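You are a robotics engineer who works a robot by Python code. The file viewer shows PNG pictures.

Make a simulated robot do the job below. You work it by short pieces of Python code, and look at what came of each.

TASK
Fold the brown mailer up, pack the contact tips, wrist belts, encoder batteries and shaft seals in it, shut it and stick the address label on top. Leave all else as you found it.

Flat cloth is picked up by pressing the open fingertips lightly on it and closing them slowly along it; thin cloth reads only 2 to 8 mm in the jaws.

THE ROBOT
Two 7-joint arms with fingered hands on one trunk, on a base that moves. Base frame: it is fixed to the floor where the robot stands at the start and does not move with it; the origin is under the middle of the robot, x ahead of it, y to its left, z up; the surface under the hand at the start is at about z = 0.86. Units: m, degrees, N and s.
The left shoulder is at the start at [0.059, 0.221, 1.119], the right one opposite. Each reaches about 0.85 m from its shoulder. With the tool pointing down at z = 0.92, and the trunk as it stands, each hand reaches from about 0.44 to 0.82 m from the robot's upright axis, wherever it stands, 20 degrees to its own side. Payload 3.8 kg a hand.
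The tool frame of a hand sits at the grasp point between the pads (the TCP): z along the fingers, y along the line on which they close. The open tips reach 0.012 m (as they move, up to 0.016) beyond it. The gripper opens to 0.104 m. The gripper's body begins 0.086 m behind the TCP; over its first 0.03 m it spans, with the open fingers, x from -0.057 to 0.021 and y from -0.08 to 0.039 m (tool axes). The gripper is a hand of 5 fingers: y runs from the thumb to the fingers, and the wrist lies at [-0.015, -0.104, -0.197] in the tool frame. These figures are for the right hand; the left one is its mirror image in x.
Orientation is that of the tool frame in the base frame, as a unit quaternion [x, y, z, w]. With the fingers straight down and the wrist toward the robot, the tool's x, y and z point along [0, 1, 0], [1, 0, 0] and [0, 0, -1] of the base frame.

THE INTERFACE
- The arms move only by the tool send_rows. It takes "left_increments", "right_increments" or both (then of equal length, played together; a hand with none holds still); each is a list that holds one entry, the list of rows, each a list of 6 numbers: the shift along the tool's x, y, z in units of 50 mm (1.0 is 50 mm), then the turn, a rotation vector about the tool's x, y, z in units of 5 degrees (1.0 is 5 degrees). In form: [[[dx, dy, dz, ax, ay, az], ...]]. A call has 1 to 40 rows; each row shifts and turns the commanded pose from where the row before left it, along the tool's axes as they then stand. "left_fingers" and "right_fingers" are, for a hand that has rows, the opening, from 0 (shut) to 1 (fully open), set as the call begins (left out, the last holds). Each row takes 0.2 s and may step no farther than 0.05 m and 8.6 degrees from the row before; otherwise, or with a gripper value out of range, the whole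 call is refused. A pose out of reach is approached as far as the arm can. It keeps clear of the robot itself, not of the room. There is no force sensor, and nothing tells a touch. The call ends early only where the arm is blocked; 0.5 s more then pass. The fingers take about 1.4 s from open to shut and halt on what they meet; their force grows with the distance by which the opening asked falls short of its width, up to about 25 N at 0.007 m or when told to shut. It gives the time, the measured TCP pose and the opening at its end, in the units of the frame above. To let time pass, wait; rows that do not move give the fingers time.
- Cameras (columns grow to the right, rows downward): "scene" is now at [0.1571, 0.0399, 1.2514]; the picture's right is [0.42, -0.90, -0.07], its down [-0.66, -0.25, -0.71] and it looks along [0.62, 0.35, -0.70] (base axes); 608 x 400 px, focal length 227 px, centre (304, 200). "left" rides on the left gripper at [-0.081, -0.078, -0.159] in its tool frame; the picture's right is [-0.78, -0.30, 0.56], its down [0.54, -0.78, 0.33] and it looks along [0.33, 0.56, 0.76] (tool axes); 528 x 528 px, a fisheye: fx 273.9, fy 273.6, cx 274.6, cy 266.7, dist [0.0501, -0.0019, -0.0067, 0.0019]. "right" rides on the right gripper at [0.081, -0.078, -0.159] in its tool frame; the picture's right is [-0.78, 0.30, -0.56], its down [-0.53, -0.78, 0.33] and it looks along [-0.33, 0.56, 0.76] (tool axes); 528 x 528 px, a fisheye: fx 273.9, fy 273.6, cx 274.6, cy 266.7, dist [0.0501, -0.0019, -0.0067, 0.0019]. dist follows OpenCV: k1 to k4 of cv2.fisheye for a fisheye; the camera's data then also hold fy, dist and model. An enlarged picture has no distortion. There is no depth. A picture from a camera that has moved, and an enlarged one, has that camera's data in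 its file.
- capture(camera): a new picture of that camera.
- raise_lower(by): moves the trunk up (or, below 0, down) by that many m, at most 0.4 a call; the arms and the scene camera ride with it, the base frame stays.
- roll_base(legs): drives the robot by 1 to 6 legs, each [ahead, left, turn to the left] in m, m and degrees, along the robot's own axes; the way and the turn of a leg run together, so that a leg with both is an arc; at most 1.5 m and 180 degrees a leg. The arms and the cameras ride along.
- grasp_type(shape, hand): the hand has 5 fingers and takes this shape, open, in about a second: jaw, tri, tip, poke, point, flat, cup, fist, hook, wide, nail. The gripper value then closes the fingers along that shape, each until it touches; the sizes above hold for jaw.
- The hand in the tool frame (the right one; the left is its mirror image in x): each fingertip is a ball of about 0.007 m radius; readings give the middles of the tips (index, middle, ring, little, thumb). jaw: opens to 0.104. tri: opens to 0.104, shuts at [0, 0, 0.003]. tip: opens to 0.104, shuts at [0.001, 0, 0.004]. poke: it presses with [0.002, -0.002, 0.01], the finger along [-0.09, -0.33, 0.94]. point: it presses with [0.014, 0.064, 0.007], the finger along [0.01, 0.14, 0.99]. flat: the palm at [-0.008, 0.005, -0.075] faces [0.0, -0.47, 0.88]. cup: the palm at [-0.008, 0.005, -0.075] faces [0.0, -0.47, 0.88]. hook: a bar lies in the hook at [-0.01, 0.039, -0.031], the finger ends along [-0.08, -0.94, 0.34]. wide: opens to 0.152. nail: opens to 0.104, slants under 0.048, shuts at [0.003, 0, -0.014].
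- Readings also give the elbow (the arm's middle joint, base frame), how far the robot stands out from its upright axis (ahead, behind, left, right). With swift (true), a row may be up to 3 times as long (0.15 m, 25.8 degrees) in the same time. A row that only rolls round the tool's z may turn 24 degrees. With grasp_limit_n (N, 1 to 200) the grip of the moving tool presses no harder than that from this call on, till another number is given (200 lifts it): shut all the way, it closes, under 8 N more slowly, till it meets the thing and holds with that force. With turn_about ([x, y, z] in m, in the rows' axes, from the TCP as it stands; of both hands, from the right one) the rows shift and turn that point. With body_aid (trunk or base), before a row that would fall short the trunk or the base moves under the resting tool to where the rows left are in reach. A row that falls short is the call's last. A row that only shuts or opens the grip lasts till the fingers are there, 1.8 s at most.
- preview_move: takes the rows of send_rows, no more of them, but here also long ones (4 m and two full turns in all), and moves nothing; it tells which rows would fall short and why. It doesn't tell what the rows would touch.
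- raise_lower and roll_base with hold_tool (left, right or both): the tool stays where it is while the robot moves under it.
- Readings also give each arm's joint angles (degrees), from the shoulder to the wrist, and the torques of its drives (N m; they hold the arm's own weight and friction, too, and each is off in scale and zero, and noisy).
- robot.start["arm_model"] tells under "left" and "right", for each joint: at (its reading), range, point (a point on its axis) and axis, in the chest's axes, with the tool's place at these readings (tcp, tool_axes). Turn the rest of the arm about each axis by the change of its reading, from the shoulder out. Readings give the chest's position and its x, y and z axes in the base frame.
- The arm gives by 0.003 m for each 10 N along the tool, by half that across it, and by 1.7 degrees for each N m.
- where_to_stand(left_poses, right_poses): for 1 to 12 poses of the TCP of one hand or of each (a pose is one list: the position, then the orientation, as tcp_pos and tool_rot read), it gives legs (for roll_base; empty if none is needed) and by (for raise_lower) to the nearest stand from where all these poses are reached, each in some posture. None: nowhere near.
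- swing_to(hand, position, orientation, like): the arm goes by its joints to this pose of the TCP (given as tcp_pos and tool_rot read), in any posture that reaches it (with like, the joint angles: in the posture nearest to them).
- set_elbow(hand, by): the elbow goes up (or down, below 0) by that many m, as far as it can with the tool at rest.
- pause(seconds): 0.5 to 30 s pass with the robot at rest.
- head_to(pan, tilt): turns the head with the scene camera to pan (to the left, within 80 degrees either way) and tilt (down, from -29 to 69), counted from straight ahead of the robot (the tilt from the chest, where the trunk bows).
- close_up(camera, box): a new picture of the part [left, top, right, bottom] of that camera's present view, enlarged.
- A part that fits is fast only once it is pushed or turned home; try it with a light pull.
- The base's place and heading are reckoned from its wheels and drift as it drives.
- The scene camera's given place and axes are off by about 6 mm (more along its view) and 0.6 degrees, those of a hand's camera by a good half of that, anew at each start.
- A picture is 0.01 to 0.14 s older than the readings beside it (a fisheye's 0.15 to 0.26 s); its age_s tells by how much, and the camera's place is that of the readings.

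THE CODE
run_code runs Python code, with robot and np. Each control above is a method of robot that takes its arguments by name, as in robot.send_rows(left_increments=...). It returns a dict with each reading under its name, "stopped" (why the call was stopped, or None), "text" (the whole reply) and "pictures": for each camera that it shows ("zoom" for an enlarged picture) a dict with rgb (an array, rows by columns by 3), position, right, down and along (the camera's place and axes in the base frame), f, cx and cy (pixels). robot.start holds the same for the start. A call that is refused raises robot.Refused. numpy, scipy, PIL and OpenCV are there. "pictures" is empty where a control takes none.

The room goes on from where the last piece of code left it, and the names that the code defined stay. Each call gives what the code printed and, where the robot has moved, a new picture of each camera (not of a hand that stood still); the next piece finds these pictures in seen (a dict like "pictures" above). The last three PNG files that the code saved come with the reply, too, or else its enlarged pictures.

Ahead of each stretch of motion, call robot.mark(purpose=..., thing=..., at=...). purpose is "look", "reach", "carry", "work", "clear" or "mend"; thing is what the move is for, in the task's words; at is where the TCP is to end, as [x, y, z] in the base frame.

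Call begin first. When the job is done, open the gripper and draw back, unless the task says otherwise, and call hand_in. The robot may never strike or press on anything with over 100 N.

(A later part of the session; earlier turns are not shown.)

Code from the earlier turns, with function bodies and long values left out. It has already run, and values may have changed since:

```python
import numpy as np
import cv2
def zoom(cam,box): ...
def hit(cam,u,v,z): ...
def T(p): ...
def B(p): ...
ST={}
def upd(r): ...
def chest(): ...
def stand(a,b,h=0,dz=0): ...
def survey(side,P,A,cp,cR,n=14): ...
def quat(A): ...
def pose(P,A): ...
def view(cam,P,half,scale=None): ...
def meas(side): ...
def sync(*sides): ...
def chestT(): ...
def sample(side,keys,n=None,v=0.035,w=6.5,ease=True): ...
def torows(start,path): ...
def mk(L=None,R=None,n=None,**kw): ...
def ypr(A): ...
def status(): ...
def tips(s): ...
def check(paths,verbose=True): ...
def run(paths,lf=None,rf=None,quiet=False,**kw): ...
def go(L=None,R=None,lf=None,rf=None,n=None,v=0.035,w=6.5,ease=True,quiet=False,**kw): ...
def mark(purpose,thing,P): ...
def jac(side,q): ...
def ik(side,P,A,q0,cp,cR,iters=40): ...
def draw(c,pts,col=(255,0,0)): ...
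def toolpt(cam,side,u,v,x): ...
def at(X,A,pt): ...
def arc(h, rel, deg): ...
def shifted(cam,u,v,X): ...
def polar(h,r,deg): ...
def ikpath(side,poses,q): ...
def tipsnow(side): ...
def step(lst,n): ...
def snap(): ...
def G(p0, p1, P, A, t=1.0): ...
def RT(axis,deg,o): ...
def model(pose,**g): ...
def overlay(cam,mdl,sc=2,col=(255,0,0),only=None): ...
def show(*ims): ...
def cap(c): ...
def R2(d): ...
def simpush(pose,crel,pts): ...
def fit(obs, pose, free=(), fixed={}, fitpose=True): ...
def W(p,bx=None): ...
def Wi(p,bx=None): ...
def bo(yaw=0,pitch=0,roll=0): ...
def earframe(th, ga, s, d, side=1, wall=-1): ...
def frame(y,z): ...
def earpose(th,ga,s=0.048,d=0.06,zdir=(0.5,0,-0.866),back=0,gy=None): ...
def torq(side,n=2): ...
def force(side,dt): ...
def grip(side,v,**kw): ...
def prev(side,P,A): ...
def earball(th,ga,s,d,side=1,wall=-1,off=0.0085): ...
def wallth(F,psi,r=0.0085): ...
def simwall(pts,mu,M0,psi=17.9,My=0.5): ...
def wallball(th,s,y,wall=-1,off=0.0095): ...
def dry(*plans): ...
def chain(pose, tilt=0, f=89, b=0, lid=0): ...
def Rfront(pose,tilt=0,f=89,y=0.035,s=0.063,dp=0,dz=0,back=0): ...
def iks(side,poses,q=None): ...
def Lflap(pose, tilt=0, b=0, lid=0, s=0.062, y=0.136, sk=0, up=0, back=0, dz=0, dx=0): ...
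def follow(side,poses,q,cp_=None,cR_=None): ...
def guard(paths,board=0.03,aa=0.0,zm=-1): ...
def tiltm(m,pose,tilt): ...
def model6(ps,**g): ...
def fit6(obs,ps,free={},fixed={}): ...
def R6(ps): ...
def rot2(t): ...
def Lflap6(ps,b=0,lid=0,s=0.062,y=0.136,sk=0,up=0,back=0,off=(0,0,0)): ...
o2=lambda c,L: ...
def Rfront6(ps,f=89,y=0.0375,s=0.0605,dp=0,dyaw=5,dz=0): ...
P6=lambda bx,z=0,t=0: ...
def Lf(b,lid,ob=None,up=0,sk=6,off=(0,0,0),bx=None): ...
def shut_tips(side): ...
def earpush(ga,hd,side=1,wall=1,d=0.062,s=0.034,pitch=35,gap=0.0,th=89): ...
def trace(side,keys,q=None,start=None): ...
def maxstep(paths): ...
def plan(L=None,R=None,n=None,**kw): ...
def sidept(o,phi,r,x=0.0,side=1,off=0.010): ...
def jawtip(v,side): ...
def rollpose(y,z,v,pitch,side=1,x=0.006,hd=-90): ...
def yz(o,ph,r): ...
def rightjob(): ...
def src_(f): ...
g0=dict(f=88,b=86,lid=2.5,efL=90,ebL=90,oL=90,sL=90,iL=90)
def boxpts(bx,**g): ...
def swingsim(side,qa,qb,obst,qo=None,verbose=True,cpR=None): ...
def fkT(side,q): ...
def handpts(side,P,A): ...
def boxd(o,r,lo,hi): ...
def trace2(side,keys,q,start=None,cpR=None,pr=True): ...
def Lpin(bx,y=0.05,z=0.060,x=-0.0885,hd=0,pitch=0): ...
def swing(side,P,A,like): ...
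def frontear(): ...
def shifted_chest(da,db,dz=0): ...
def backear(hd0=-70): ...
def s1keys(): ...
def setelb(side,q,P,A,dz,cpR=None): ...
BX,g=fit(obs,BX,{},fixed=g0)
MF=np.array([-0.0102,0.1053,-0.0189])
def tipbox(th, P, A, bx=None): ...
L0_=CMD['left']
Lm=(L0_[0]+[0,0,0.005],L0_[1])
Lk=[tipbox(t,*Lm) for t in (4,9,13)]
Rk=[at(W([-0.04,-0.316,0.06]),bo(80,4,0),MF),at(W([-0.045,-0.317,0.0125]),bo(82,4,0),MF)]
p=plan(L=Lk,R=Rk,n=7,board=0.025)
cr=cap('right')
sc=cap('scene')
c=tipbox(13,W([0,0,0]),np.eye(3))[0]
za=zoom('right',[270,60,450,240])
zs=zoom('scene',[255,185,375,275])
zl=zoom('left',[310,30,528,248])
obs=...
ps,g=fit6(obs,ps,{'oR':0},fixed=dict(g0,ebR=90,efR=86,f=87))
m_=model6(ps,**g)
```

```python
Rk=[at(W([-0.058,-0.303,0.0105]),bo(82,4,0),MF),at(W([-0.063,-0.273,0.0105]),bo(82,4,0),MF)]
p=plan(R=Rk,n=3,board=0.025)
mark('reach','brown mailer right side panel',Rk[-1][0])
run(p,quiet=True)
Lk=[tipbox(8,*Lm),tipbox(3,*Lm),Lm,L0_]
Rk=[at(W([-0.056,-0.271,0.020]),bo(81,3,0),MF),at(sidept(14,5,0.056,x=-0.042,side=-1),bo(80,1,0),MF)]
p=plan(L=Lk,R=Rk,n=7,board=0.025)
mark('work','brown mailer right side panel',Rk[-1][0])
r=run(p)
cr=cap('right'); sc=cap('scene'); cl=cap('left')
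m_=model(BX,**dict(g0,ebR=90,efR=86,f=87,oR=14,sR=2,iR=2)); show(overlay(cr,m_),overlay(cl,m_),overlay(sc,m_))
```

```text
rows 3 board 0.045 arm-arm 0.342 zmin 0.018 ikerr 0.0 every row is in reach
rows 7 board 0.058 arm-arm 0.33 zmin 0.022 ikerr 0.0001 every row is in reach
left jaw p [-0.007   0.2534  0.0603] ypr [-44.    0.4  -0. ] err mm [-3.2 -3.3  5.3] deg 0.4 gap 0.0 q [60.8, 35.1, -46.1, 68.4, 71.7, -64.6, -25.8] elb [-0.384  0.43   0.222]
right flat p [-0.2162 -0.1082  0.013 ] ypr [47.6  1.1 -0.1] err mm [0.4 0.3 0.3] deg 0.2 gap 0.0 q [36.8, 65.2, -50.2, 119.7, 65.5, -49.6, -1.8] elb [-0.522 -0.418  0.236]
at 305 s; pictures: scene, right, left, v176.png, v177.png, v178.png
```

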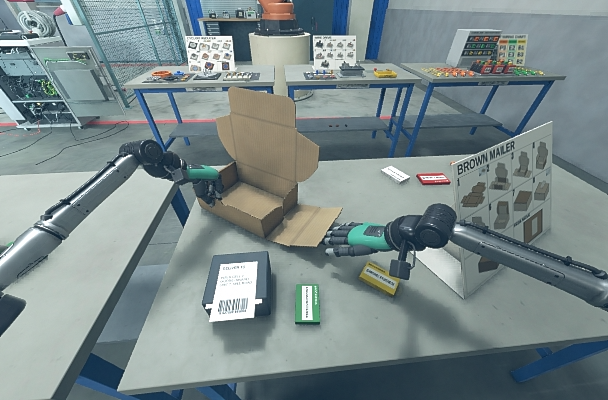

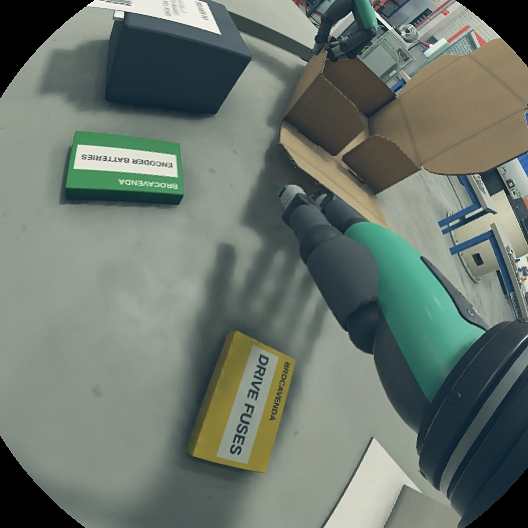

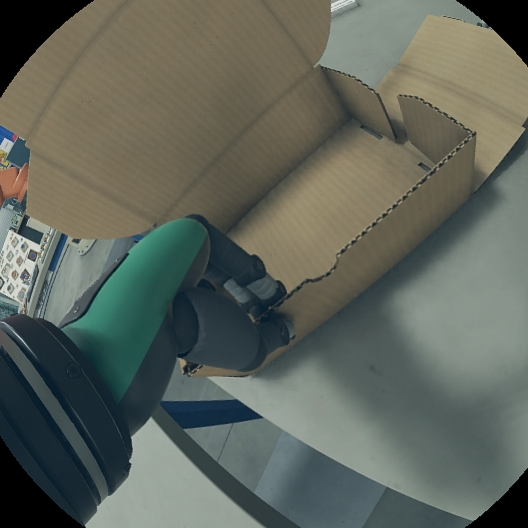

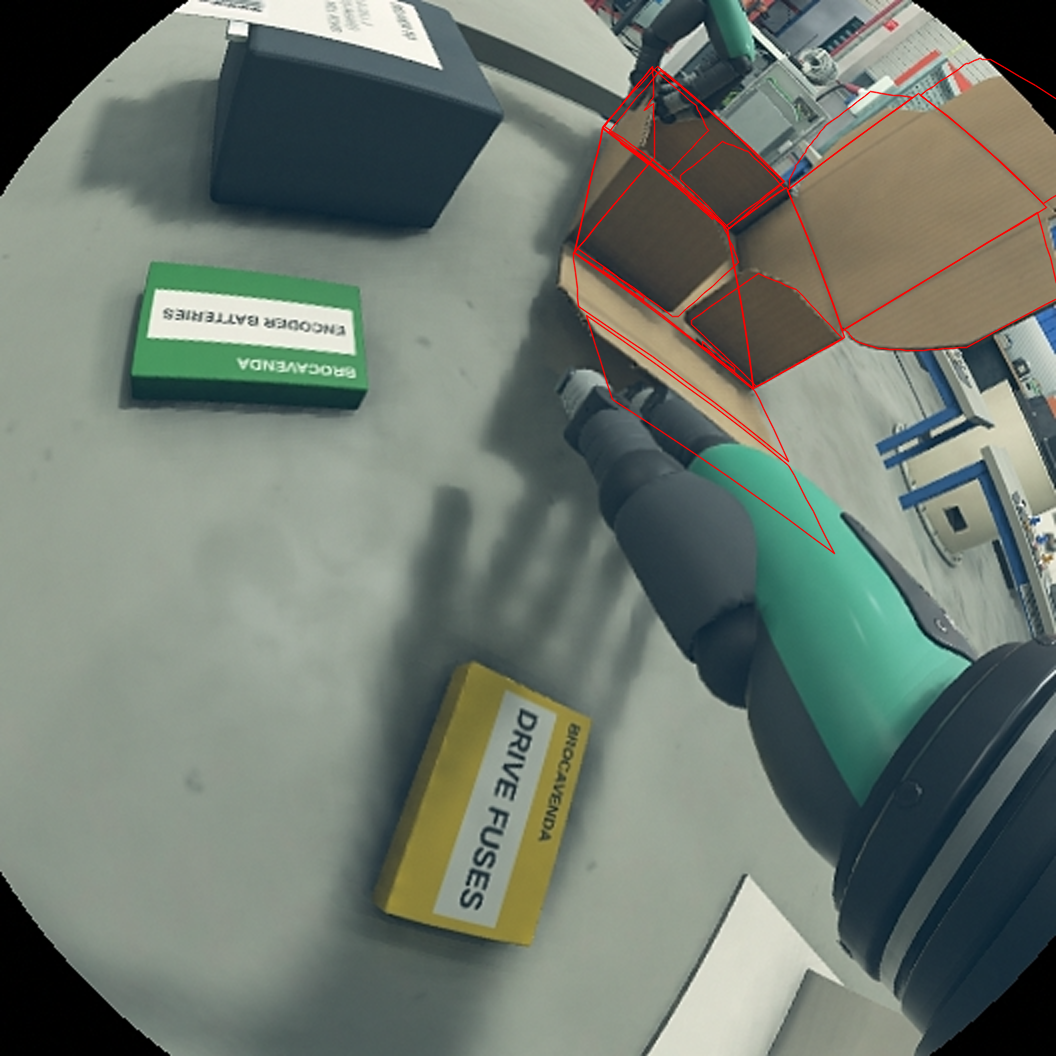

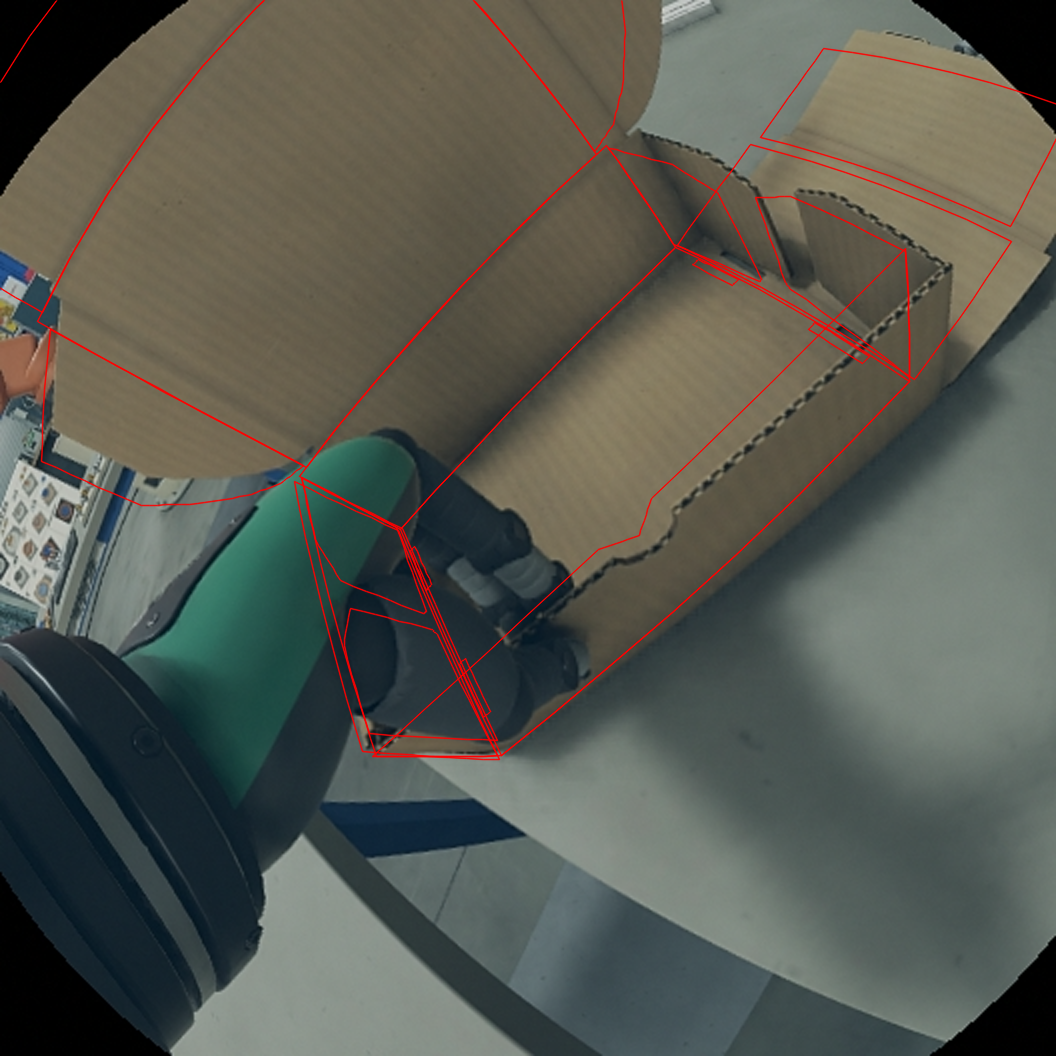

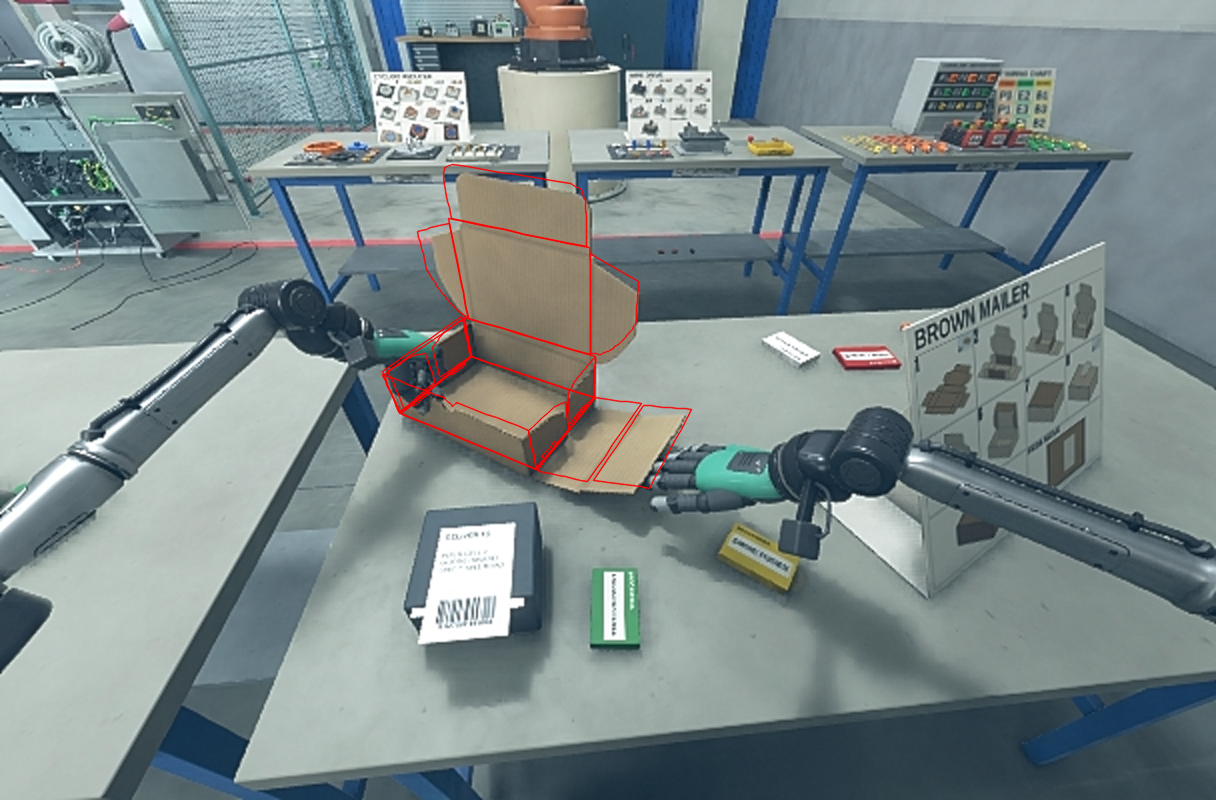

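```python
print(np.round(ST['right_fingertips'],4))
za=zoom('right',[260,70,440,250]); zs=zoom('scene',[255,185,375,275]); zl=zoom('left',[300,0,528,228])
show(*[cv2.resize(z_['rgb'],None,fx=2,fy=2,interpolation=cv2.INTER_CUBIC) for z_ in (za,zs,zl)])
```

```text
[[ 0.0119  0.0967 -0.0255]
 [-0.0102  0.1053 -0.0189]
 [-0.0327  0.0974 -0.0247]
 [-0.0548  0.0761 -0.0354]
 [ 0.0393  0.0571 -0.0468]]
at 305 s; pictures: v179.png, v180.png, v181.png
```

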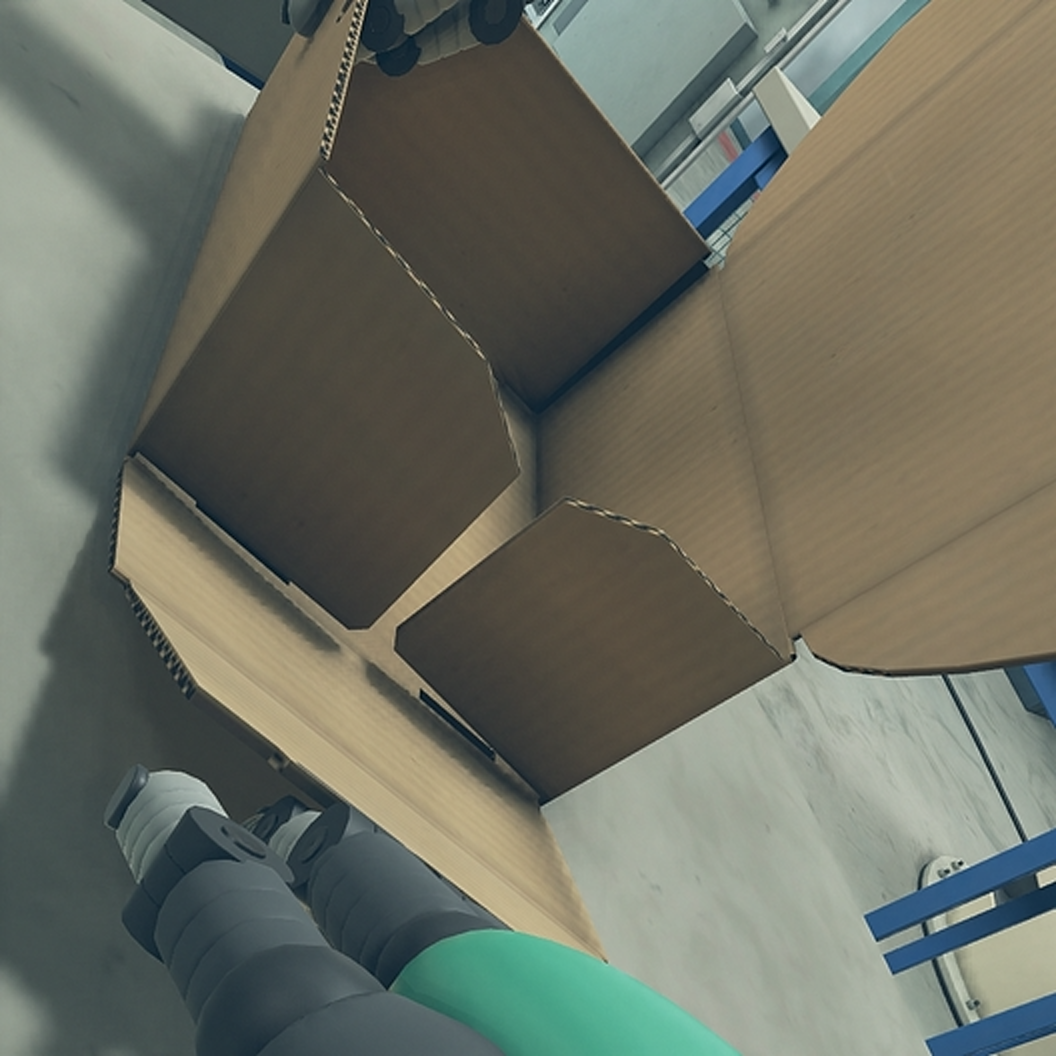

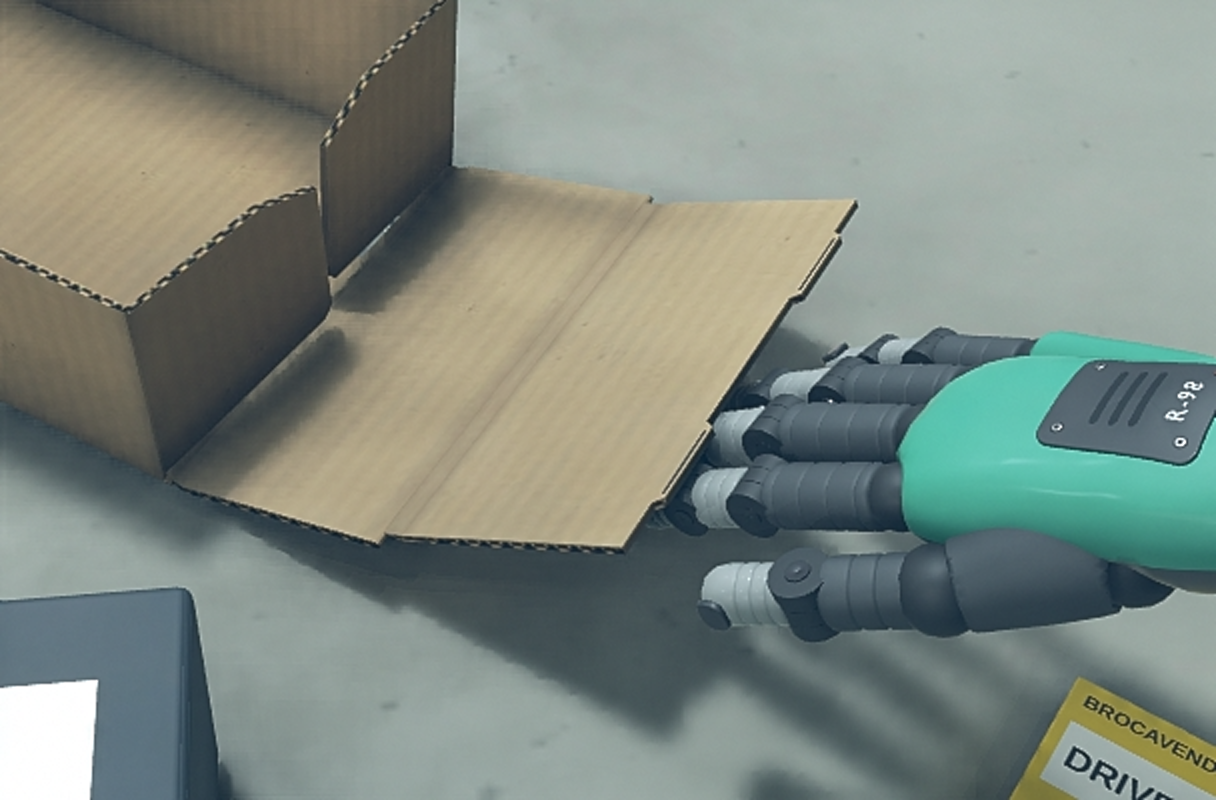

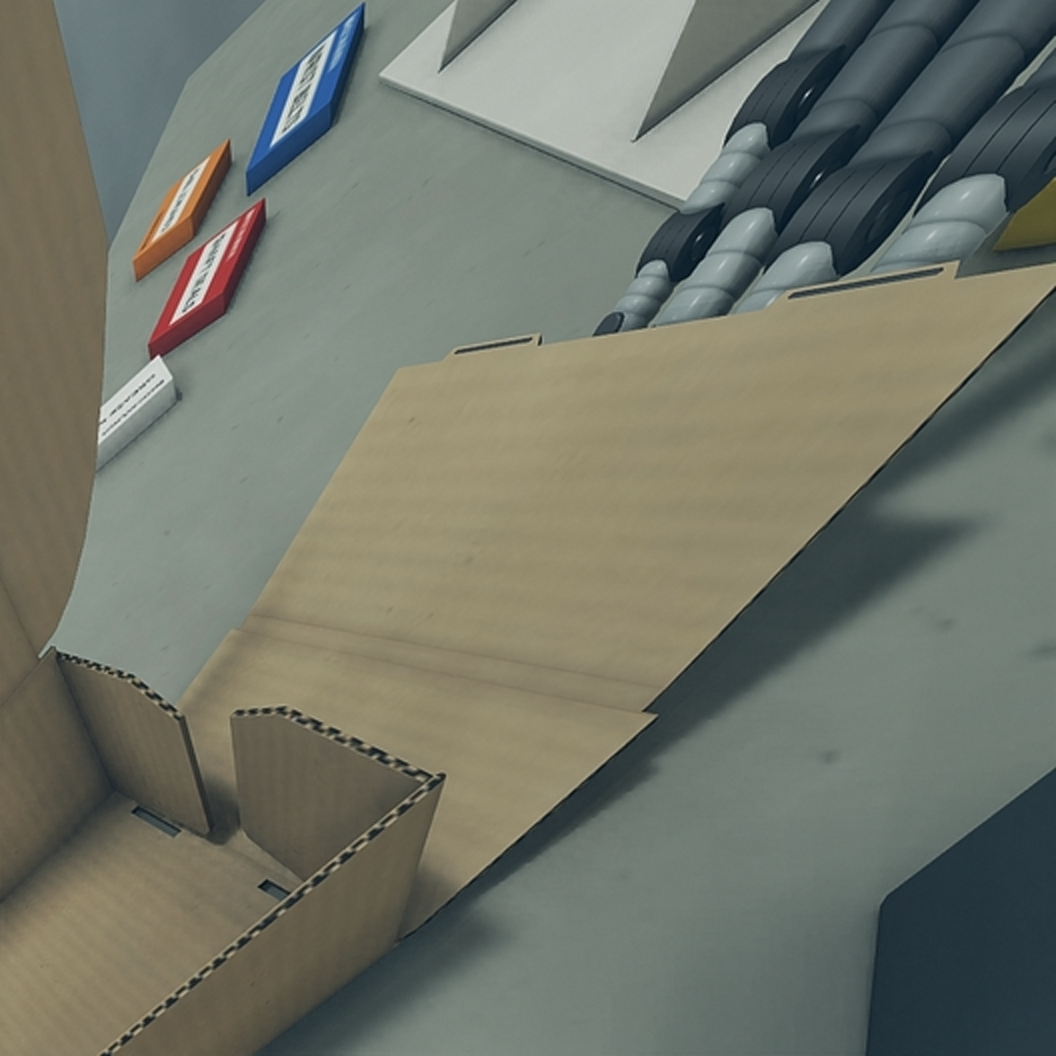

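```python
obs=o2(za,[('iR',1,197,685),('oR',1,117,568),('oR',2,606,960),('oR',3,541,806),('oR',0,128,459),('base',2,537,412)])+o2(zs,[('iR',1,624,548),('iR',2,853,200),('oR',1,377,542),('oR',2,651,197)])
BXf,g=fit(obs,BX,{'oR':14,'iR':10},fixed=dict(g0,ebR=90,efR=86,f=87,sR=5))
BXf2,g=fit(obs[:6],BX,{'oR':14,'iR':10},fixed=dict(g0,ebR=90,efR=86,f=87,sR=5))
print(np.round([Wi(t,BXf2) for t in tips('right')],4))
```

```text
pose [  0.0422   0.1692 -36.404 ] {'f': 87.0, 'b': 86.0, 'lid': 2.5, 'efL': 90.0, 'ebL': 90.0, 'oL': 90.0, 'sL': 90.0, 'iL': 90.0, 'ebR': 90.0, 'efR': 86.0, 'sR': 5.0, 'oR': 11.9, 'iR': 10.8} res mm [3.4 3.4 4.8 2.  2.3 3.6 2.4 4.3 3.6 4.2]
pose [  0.0426   0.1686 -36.029 ] {'f': 87.0, 'b': 86.0, 'lid': 2.5, 'efL': 90.0, 'ebL': 90.0, 'oL': 90.0, 'sL': 90.0, 'iL': 90.0, 'ebR': 90.0, 'efR': 86.0, 'sR': 5.0, 'oR': 14.2, 'iR': 8.4} res mm [1.3 0.3 1.4 0.8 0.9 3.4]
[[-0.0477 -0.2791  0.0403]
 [-0.0248 -0.2729  0.0338]
 [-0.0033 -0.2833  0.0395]
 [ 0.0163 -0.3071  0.0498]
 [-0.0794 -0.3158  0.0608]]
at 305 s; pictures: none, as the robot has not moved
```

```python
BX=BXf2
S1=[at(sidept(26,10,0.057,x=-0.015,side=-1),bo(84,0,0),MF),at(sidept(45,12,0.058,x=-0.008,side=-1),bo(83,0,0),MF),at(sidept(68,13,0.058,x=-0.004,side=-1),bo(83,0,0),MF),at(sidept(89,16,0.058,side=-1),bo(85,0,0),MF)]
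p=plan(R=S1,n=10,board=0.03)
mark('work','brown mailer right side wall',S1[-1][0])
r=run(p)
cr=cap('right'); sc=cap('scene'); cl=cap('left')
m_=model(BX,**dict(g0,ebR=90,efR=90,f=87,oR=89,sR=8,iR=8)); show(overlay(cr,m_),overlay(cl,m_),overlay(sc,m_))
```

```text
rows 10 board 0.058 arm-arm 0.193 zmin 0.062 ikerr 0.0 every row is in reach
left jaw p [-0.0068  0.2534  0.0603] ypr [-44.    0.4  -0. ] err mm [-3.  -3.4  5.3] deg 0.4 gap 0.0 q [60.9, 35.1, -46.1, 68.3, 71.7, -64.7, -25.8] elb [-0.384  0.43   0.222]
right flat p [-0.1072 -0.0042  0.1315] ypr [48.8 -0.2 -0. ] err mm [-0.5 -0.3  0.3] deg 0.3 gap 0.0 q [63.3, 34.6, -52.1, 97.2, 65.4, -73.4, 0.1] elb [-0.387 -0.307  0.227]
at 308 s; pictures: scene, right, v182.png, v183.png, v184.png
```

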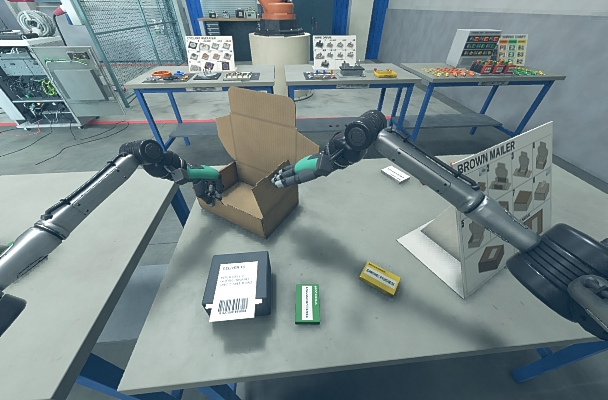

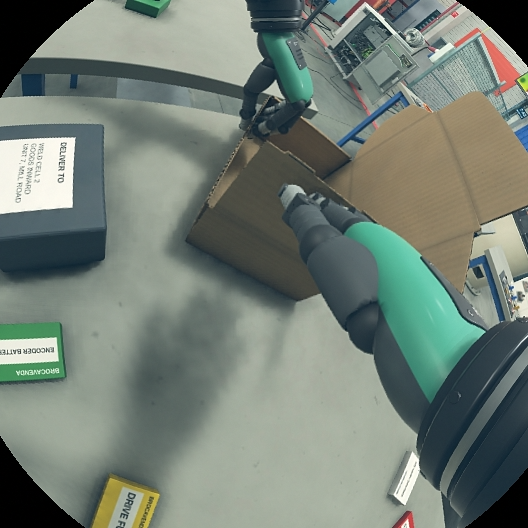

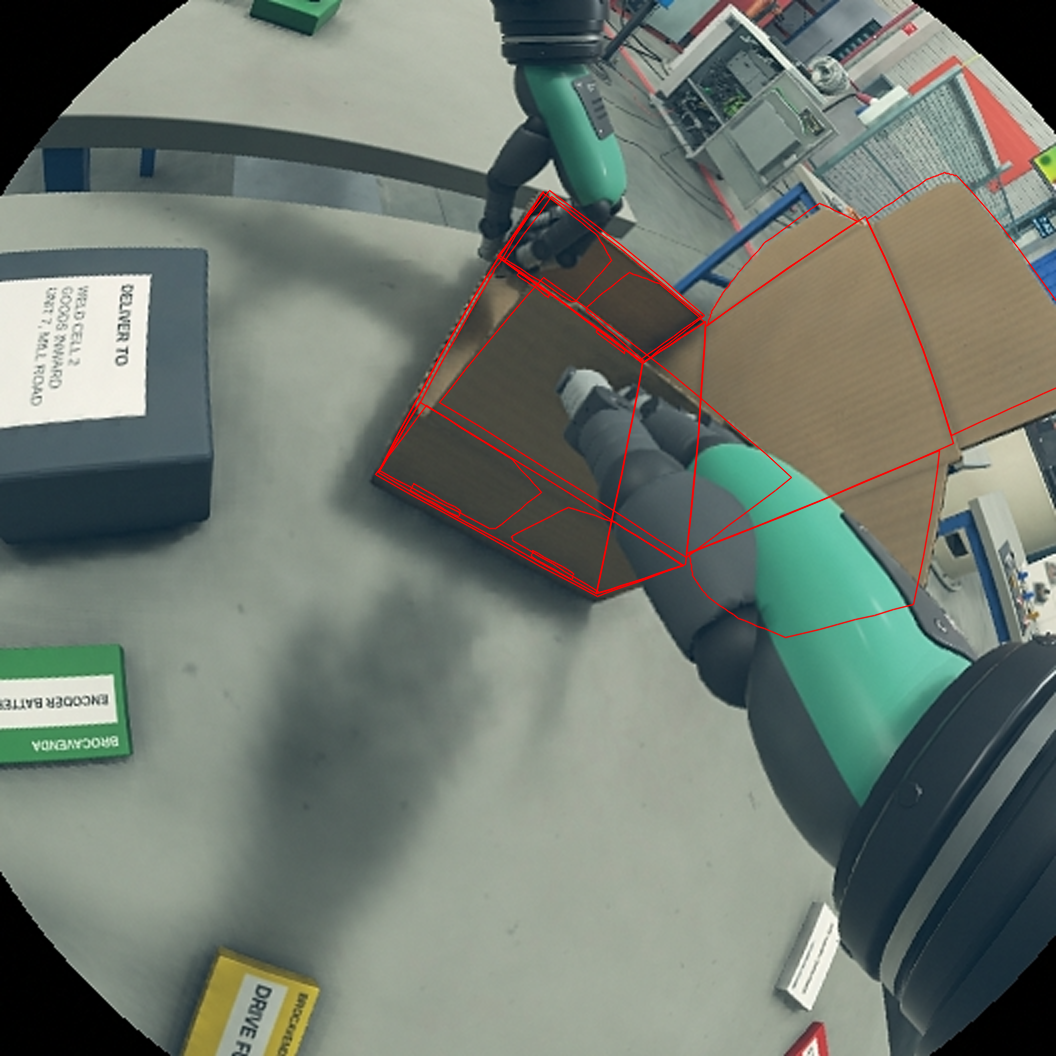

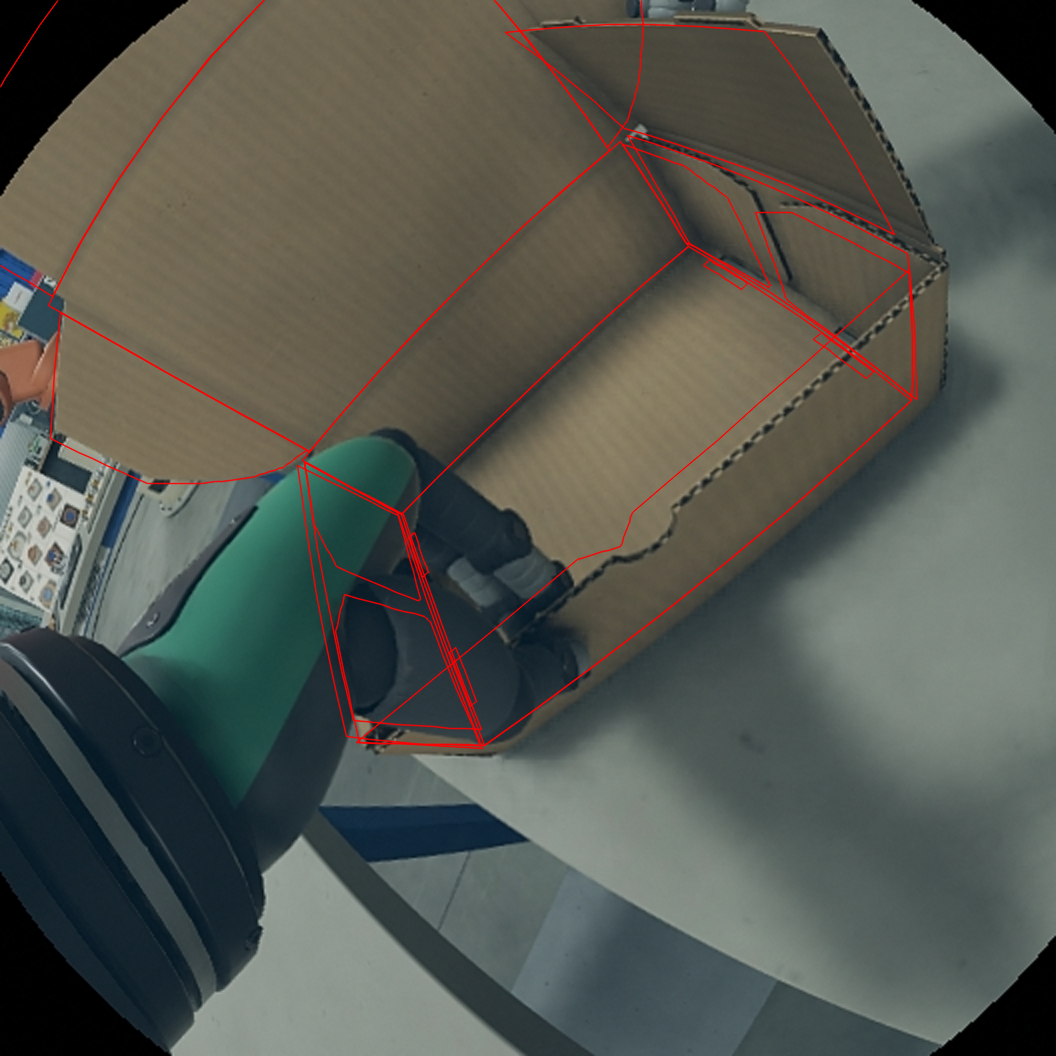

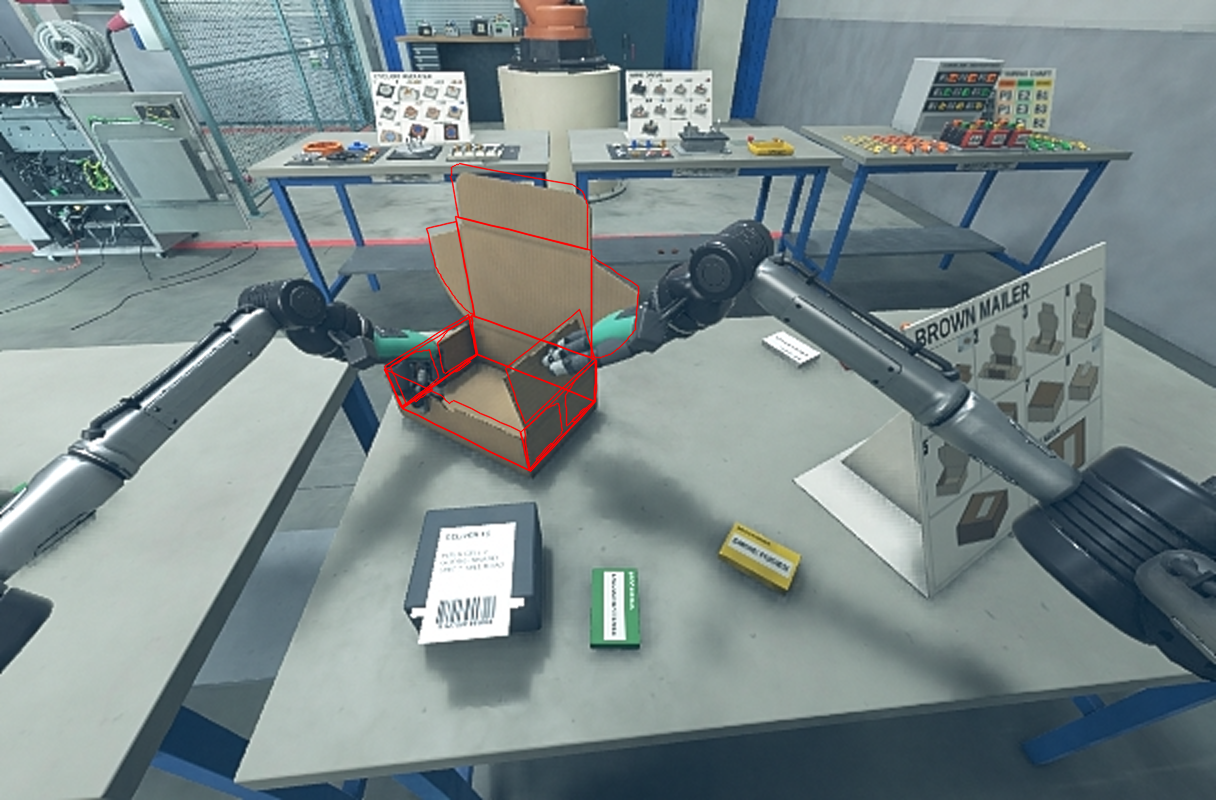

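```python
za=zoom('right',[170,130,350,310])
show(overlay(za,m_,only=['oR','iR','f']))
for u,v in [(372,481),(597,601)]: print(np.round(Wi(T(hit(cr,u/2,v/2,B([0,0,0.001])[2]))),4))
print(np.round(Wi(meas('left')[0]),4))
```

```text
[-0.0859 -0.1318  0.001 ]
[ 0.0878 -0.1301  0.001 ]
[-0.0899  0.0395  0.0603]
at 308 s; pictures: v185.png
```

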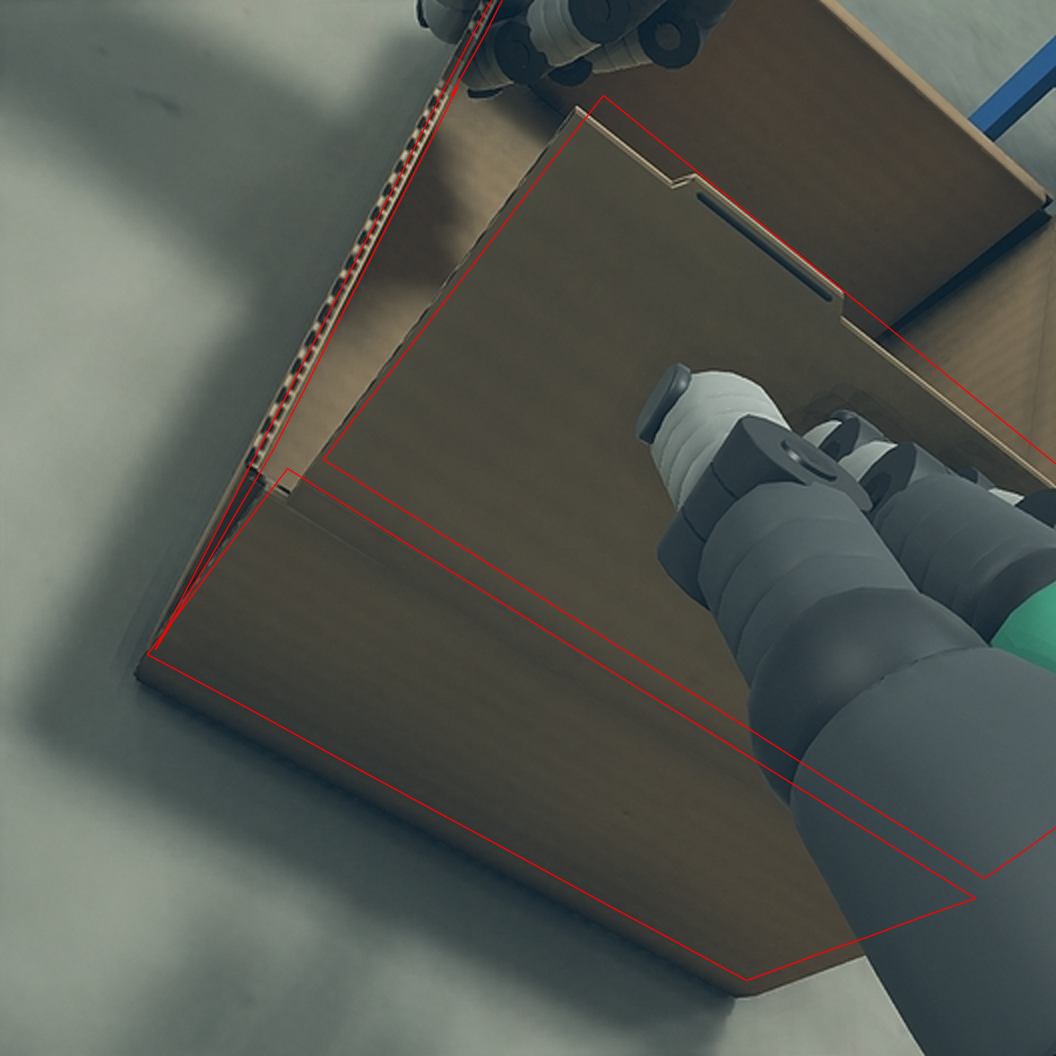

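```python
c=W([-0.001,-0.003,0]); BX=(c[0],c[1],BX[2])
S2=[at(sidept(90,45,0.058,side=-1),bo(86,-5,0),MF),at(sidept(90,80,0.058,side=-1),bo(87,-13,0),MF),at(sidept(90,115,0.056,side=-1),bo(87,-22,0),MF)]
p=plan(R=S2,n=9,board=0.03)
mark('work','brown mailer right side wall',S2[-1][0])
r=run(p)
cr=cap('right'); cl=cap('left')
m_=model(BX,**dict(g0,ebR=90,efR=90,f=87,oR=90,sR=57,iR=58)); show(overlay(cr,m_),overlay(cl,m_))
```

```text
rows 9 board 0.082 arm-arm 0.113 zmin 0.129 ikerr 0.0 every row is in reach
left jaw p [-0.0069  0.2534  0.0603] ypr [-44.1   0.3   0.1] err mm [-3.1 -3.3  5.3] deg 0.4 gap 0.0 q [60.9, 35.1, -46.1, 68.3, 71.7, -64.7, -25.8] elb [-0.384  0.43   0.222]
right flat p [-0.0728  0.0372  0.0962] ypr [ 50.8 -21.8   0. ] err mm [0.7 0.1 0.4] deg 0.3 gap 0.0 q [76.4, 10.7, -62.0, 61.5, 64.2, -86.4, -8.0] elb [-0.333 -0.193  0.269]
at 310 s; pictures: scene, right, v186.png, v187.png
```

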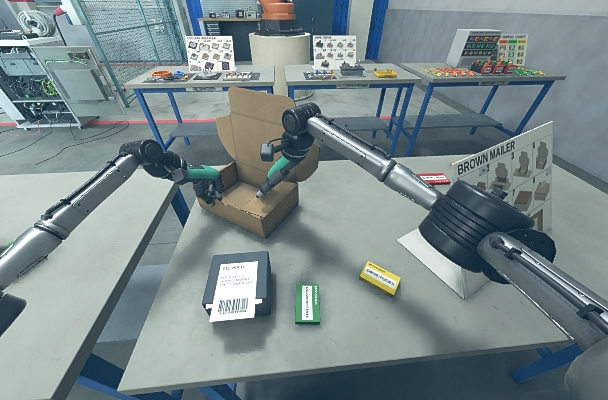

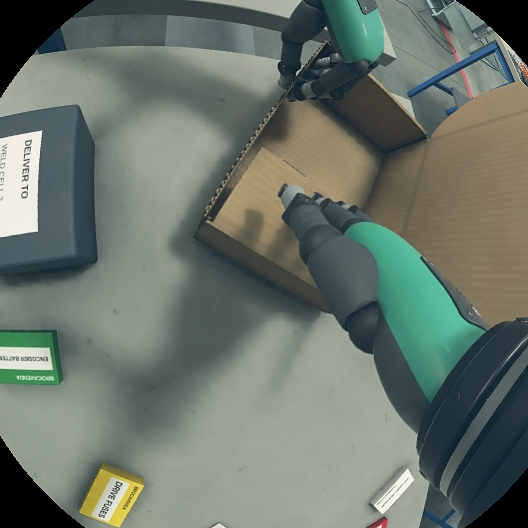

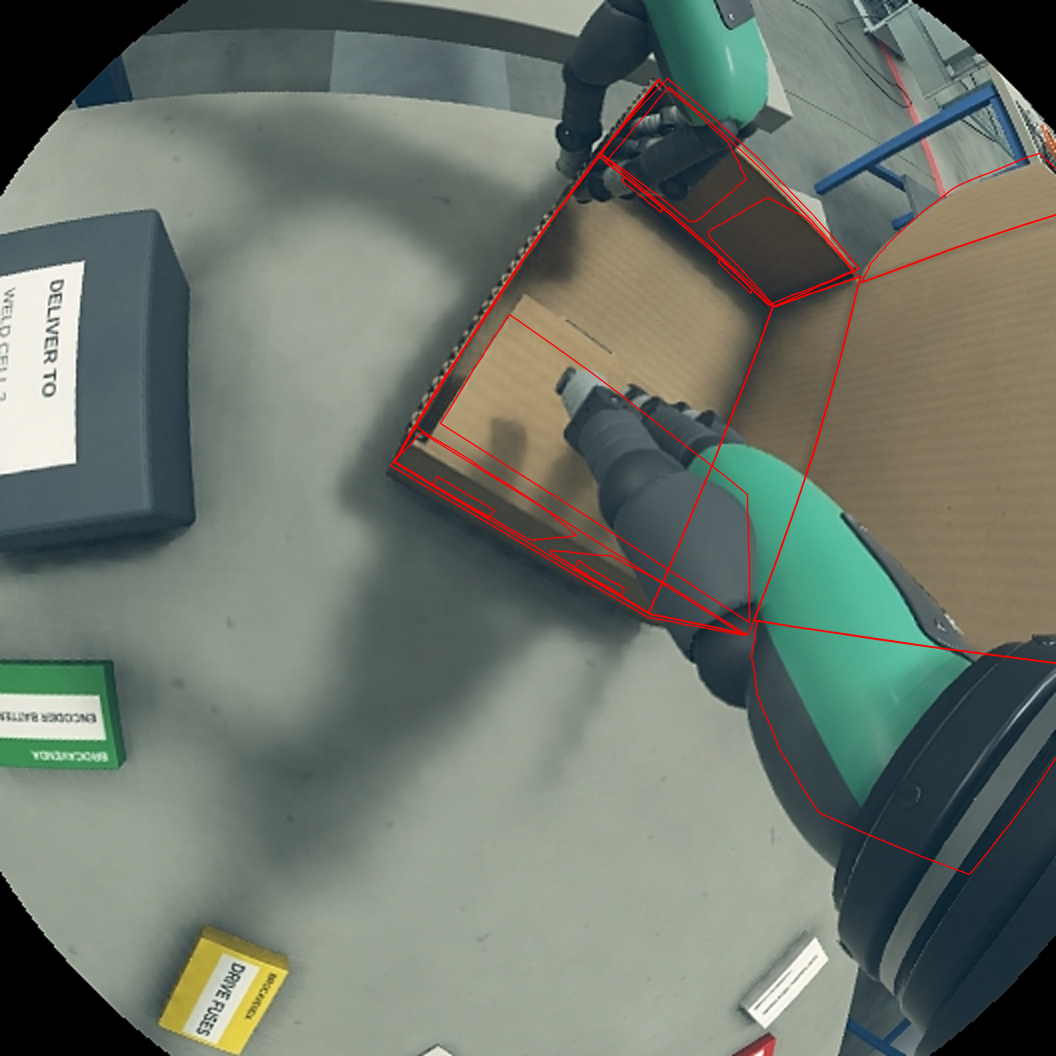

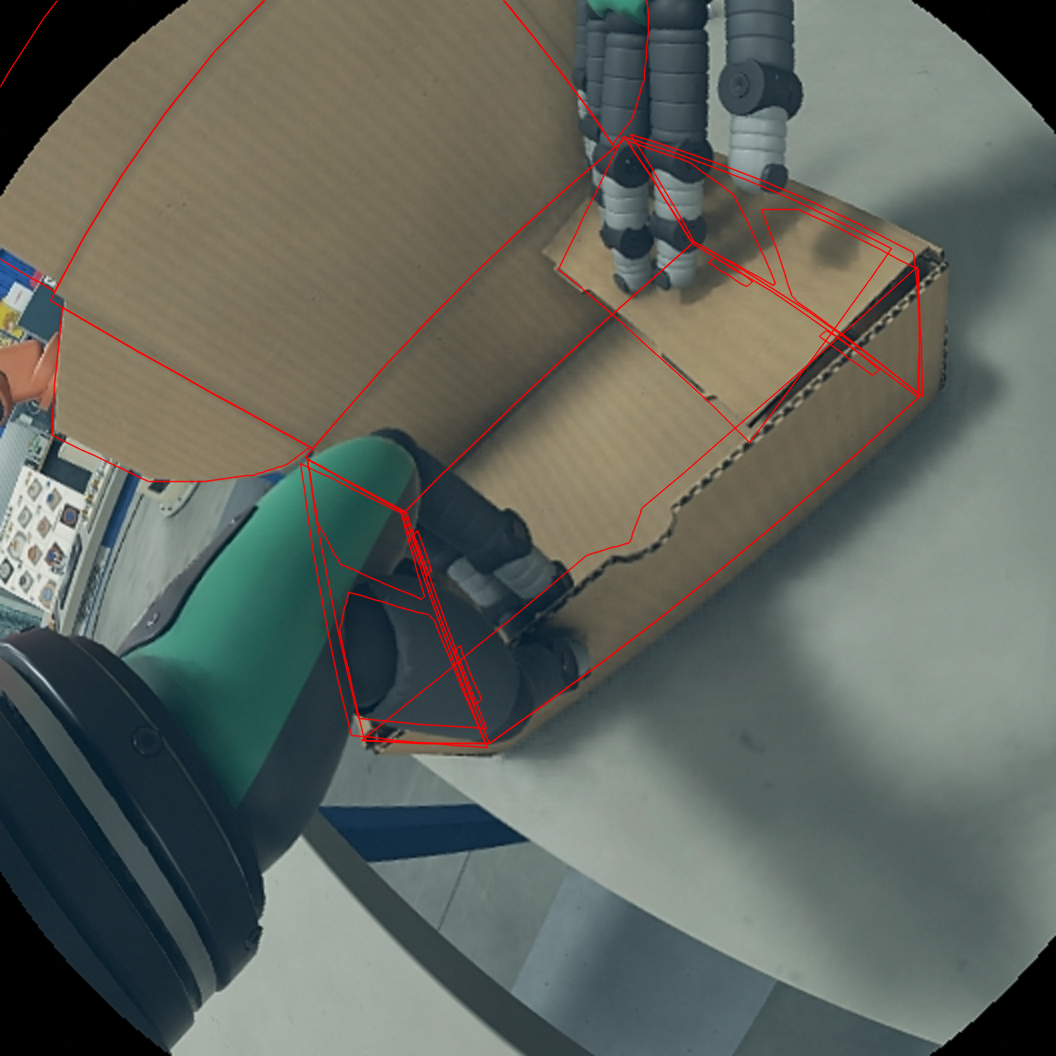

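```python
print(np.round(Wi(T(hit(cr,387/2,472/2,B([0,0,0.001])[2]))),4), np.round(Wi(T(hit(cr,410/2,441/2,B([0,0,0.086])[2]))),4))
S3=[at(sidept(90,72,0.060,side=-1,off=0.014),bo(87,-10,0),MF),at(sidept(76,55,0.064,side=-1,off=0.018),bo(85,2,0),MF),(W([-0.005,-0.293,0.114]),bo(82,12,0))]
p=plan(R=S3,n=8,board=0.03)
mark('reach','brown mailer right side wall',S3[-1][0])
run(p,quiet=True)
upd(robot.grasp_type(shape='jaw',hand='right')); status()
cr=cap('right'); cl=cap('left'); sc=cap('scene')
m_=model(BX,**dict(g0,ebR=90,efR=88,f=87,oR=60,sR=28,iR=29)); show(overlay(cr,m_),overlay(cl,m_),overlay(sc,m_))
```

```text
[-0.0856 -0.1315  0.001 ] [-0.0879 -0.1329  0.086 ]
rows 8 board 0.055 arm-arm 0.126 zmin 0.141 ikerr 0.0 every row is in reach
left jaw p [-0.0068  0.2534  0.0602] ypr [-44.    0.3   0.1] err mm [-3.  -3.4  5.2] deg 0.3 gap 0.0 q [60.9, 35.1, -46.1, 68.3, 71.7, -64.7, -25.8] elb [-0.384  0.43   0.222]
right jaw p [-0.1376 -0.0666  0.113 ] ypr [46.  11.9 -0.2] err mm [-1.3  0.7 -1. ] deg 0.2 gap 0.0977 q [46.8, 54.4, -44.2, 113.0, 68.6, -54.1, -1.9] elb [-0.475 -0.389  0.221]
at 313 s; pictures: scene, right, v188.png, v189.png, v190.png
```

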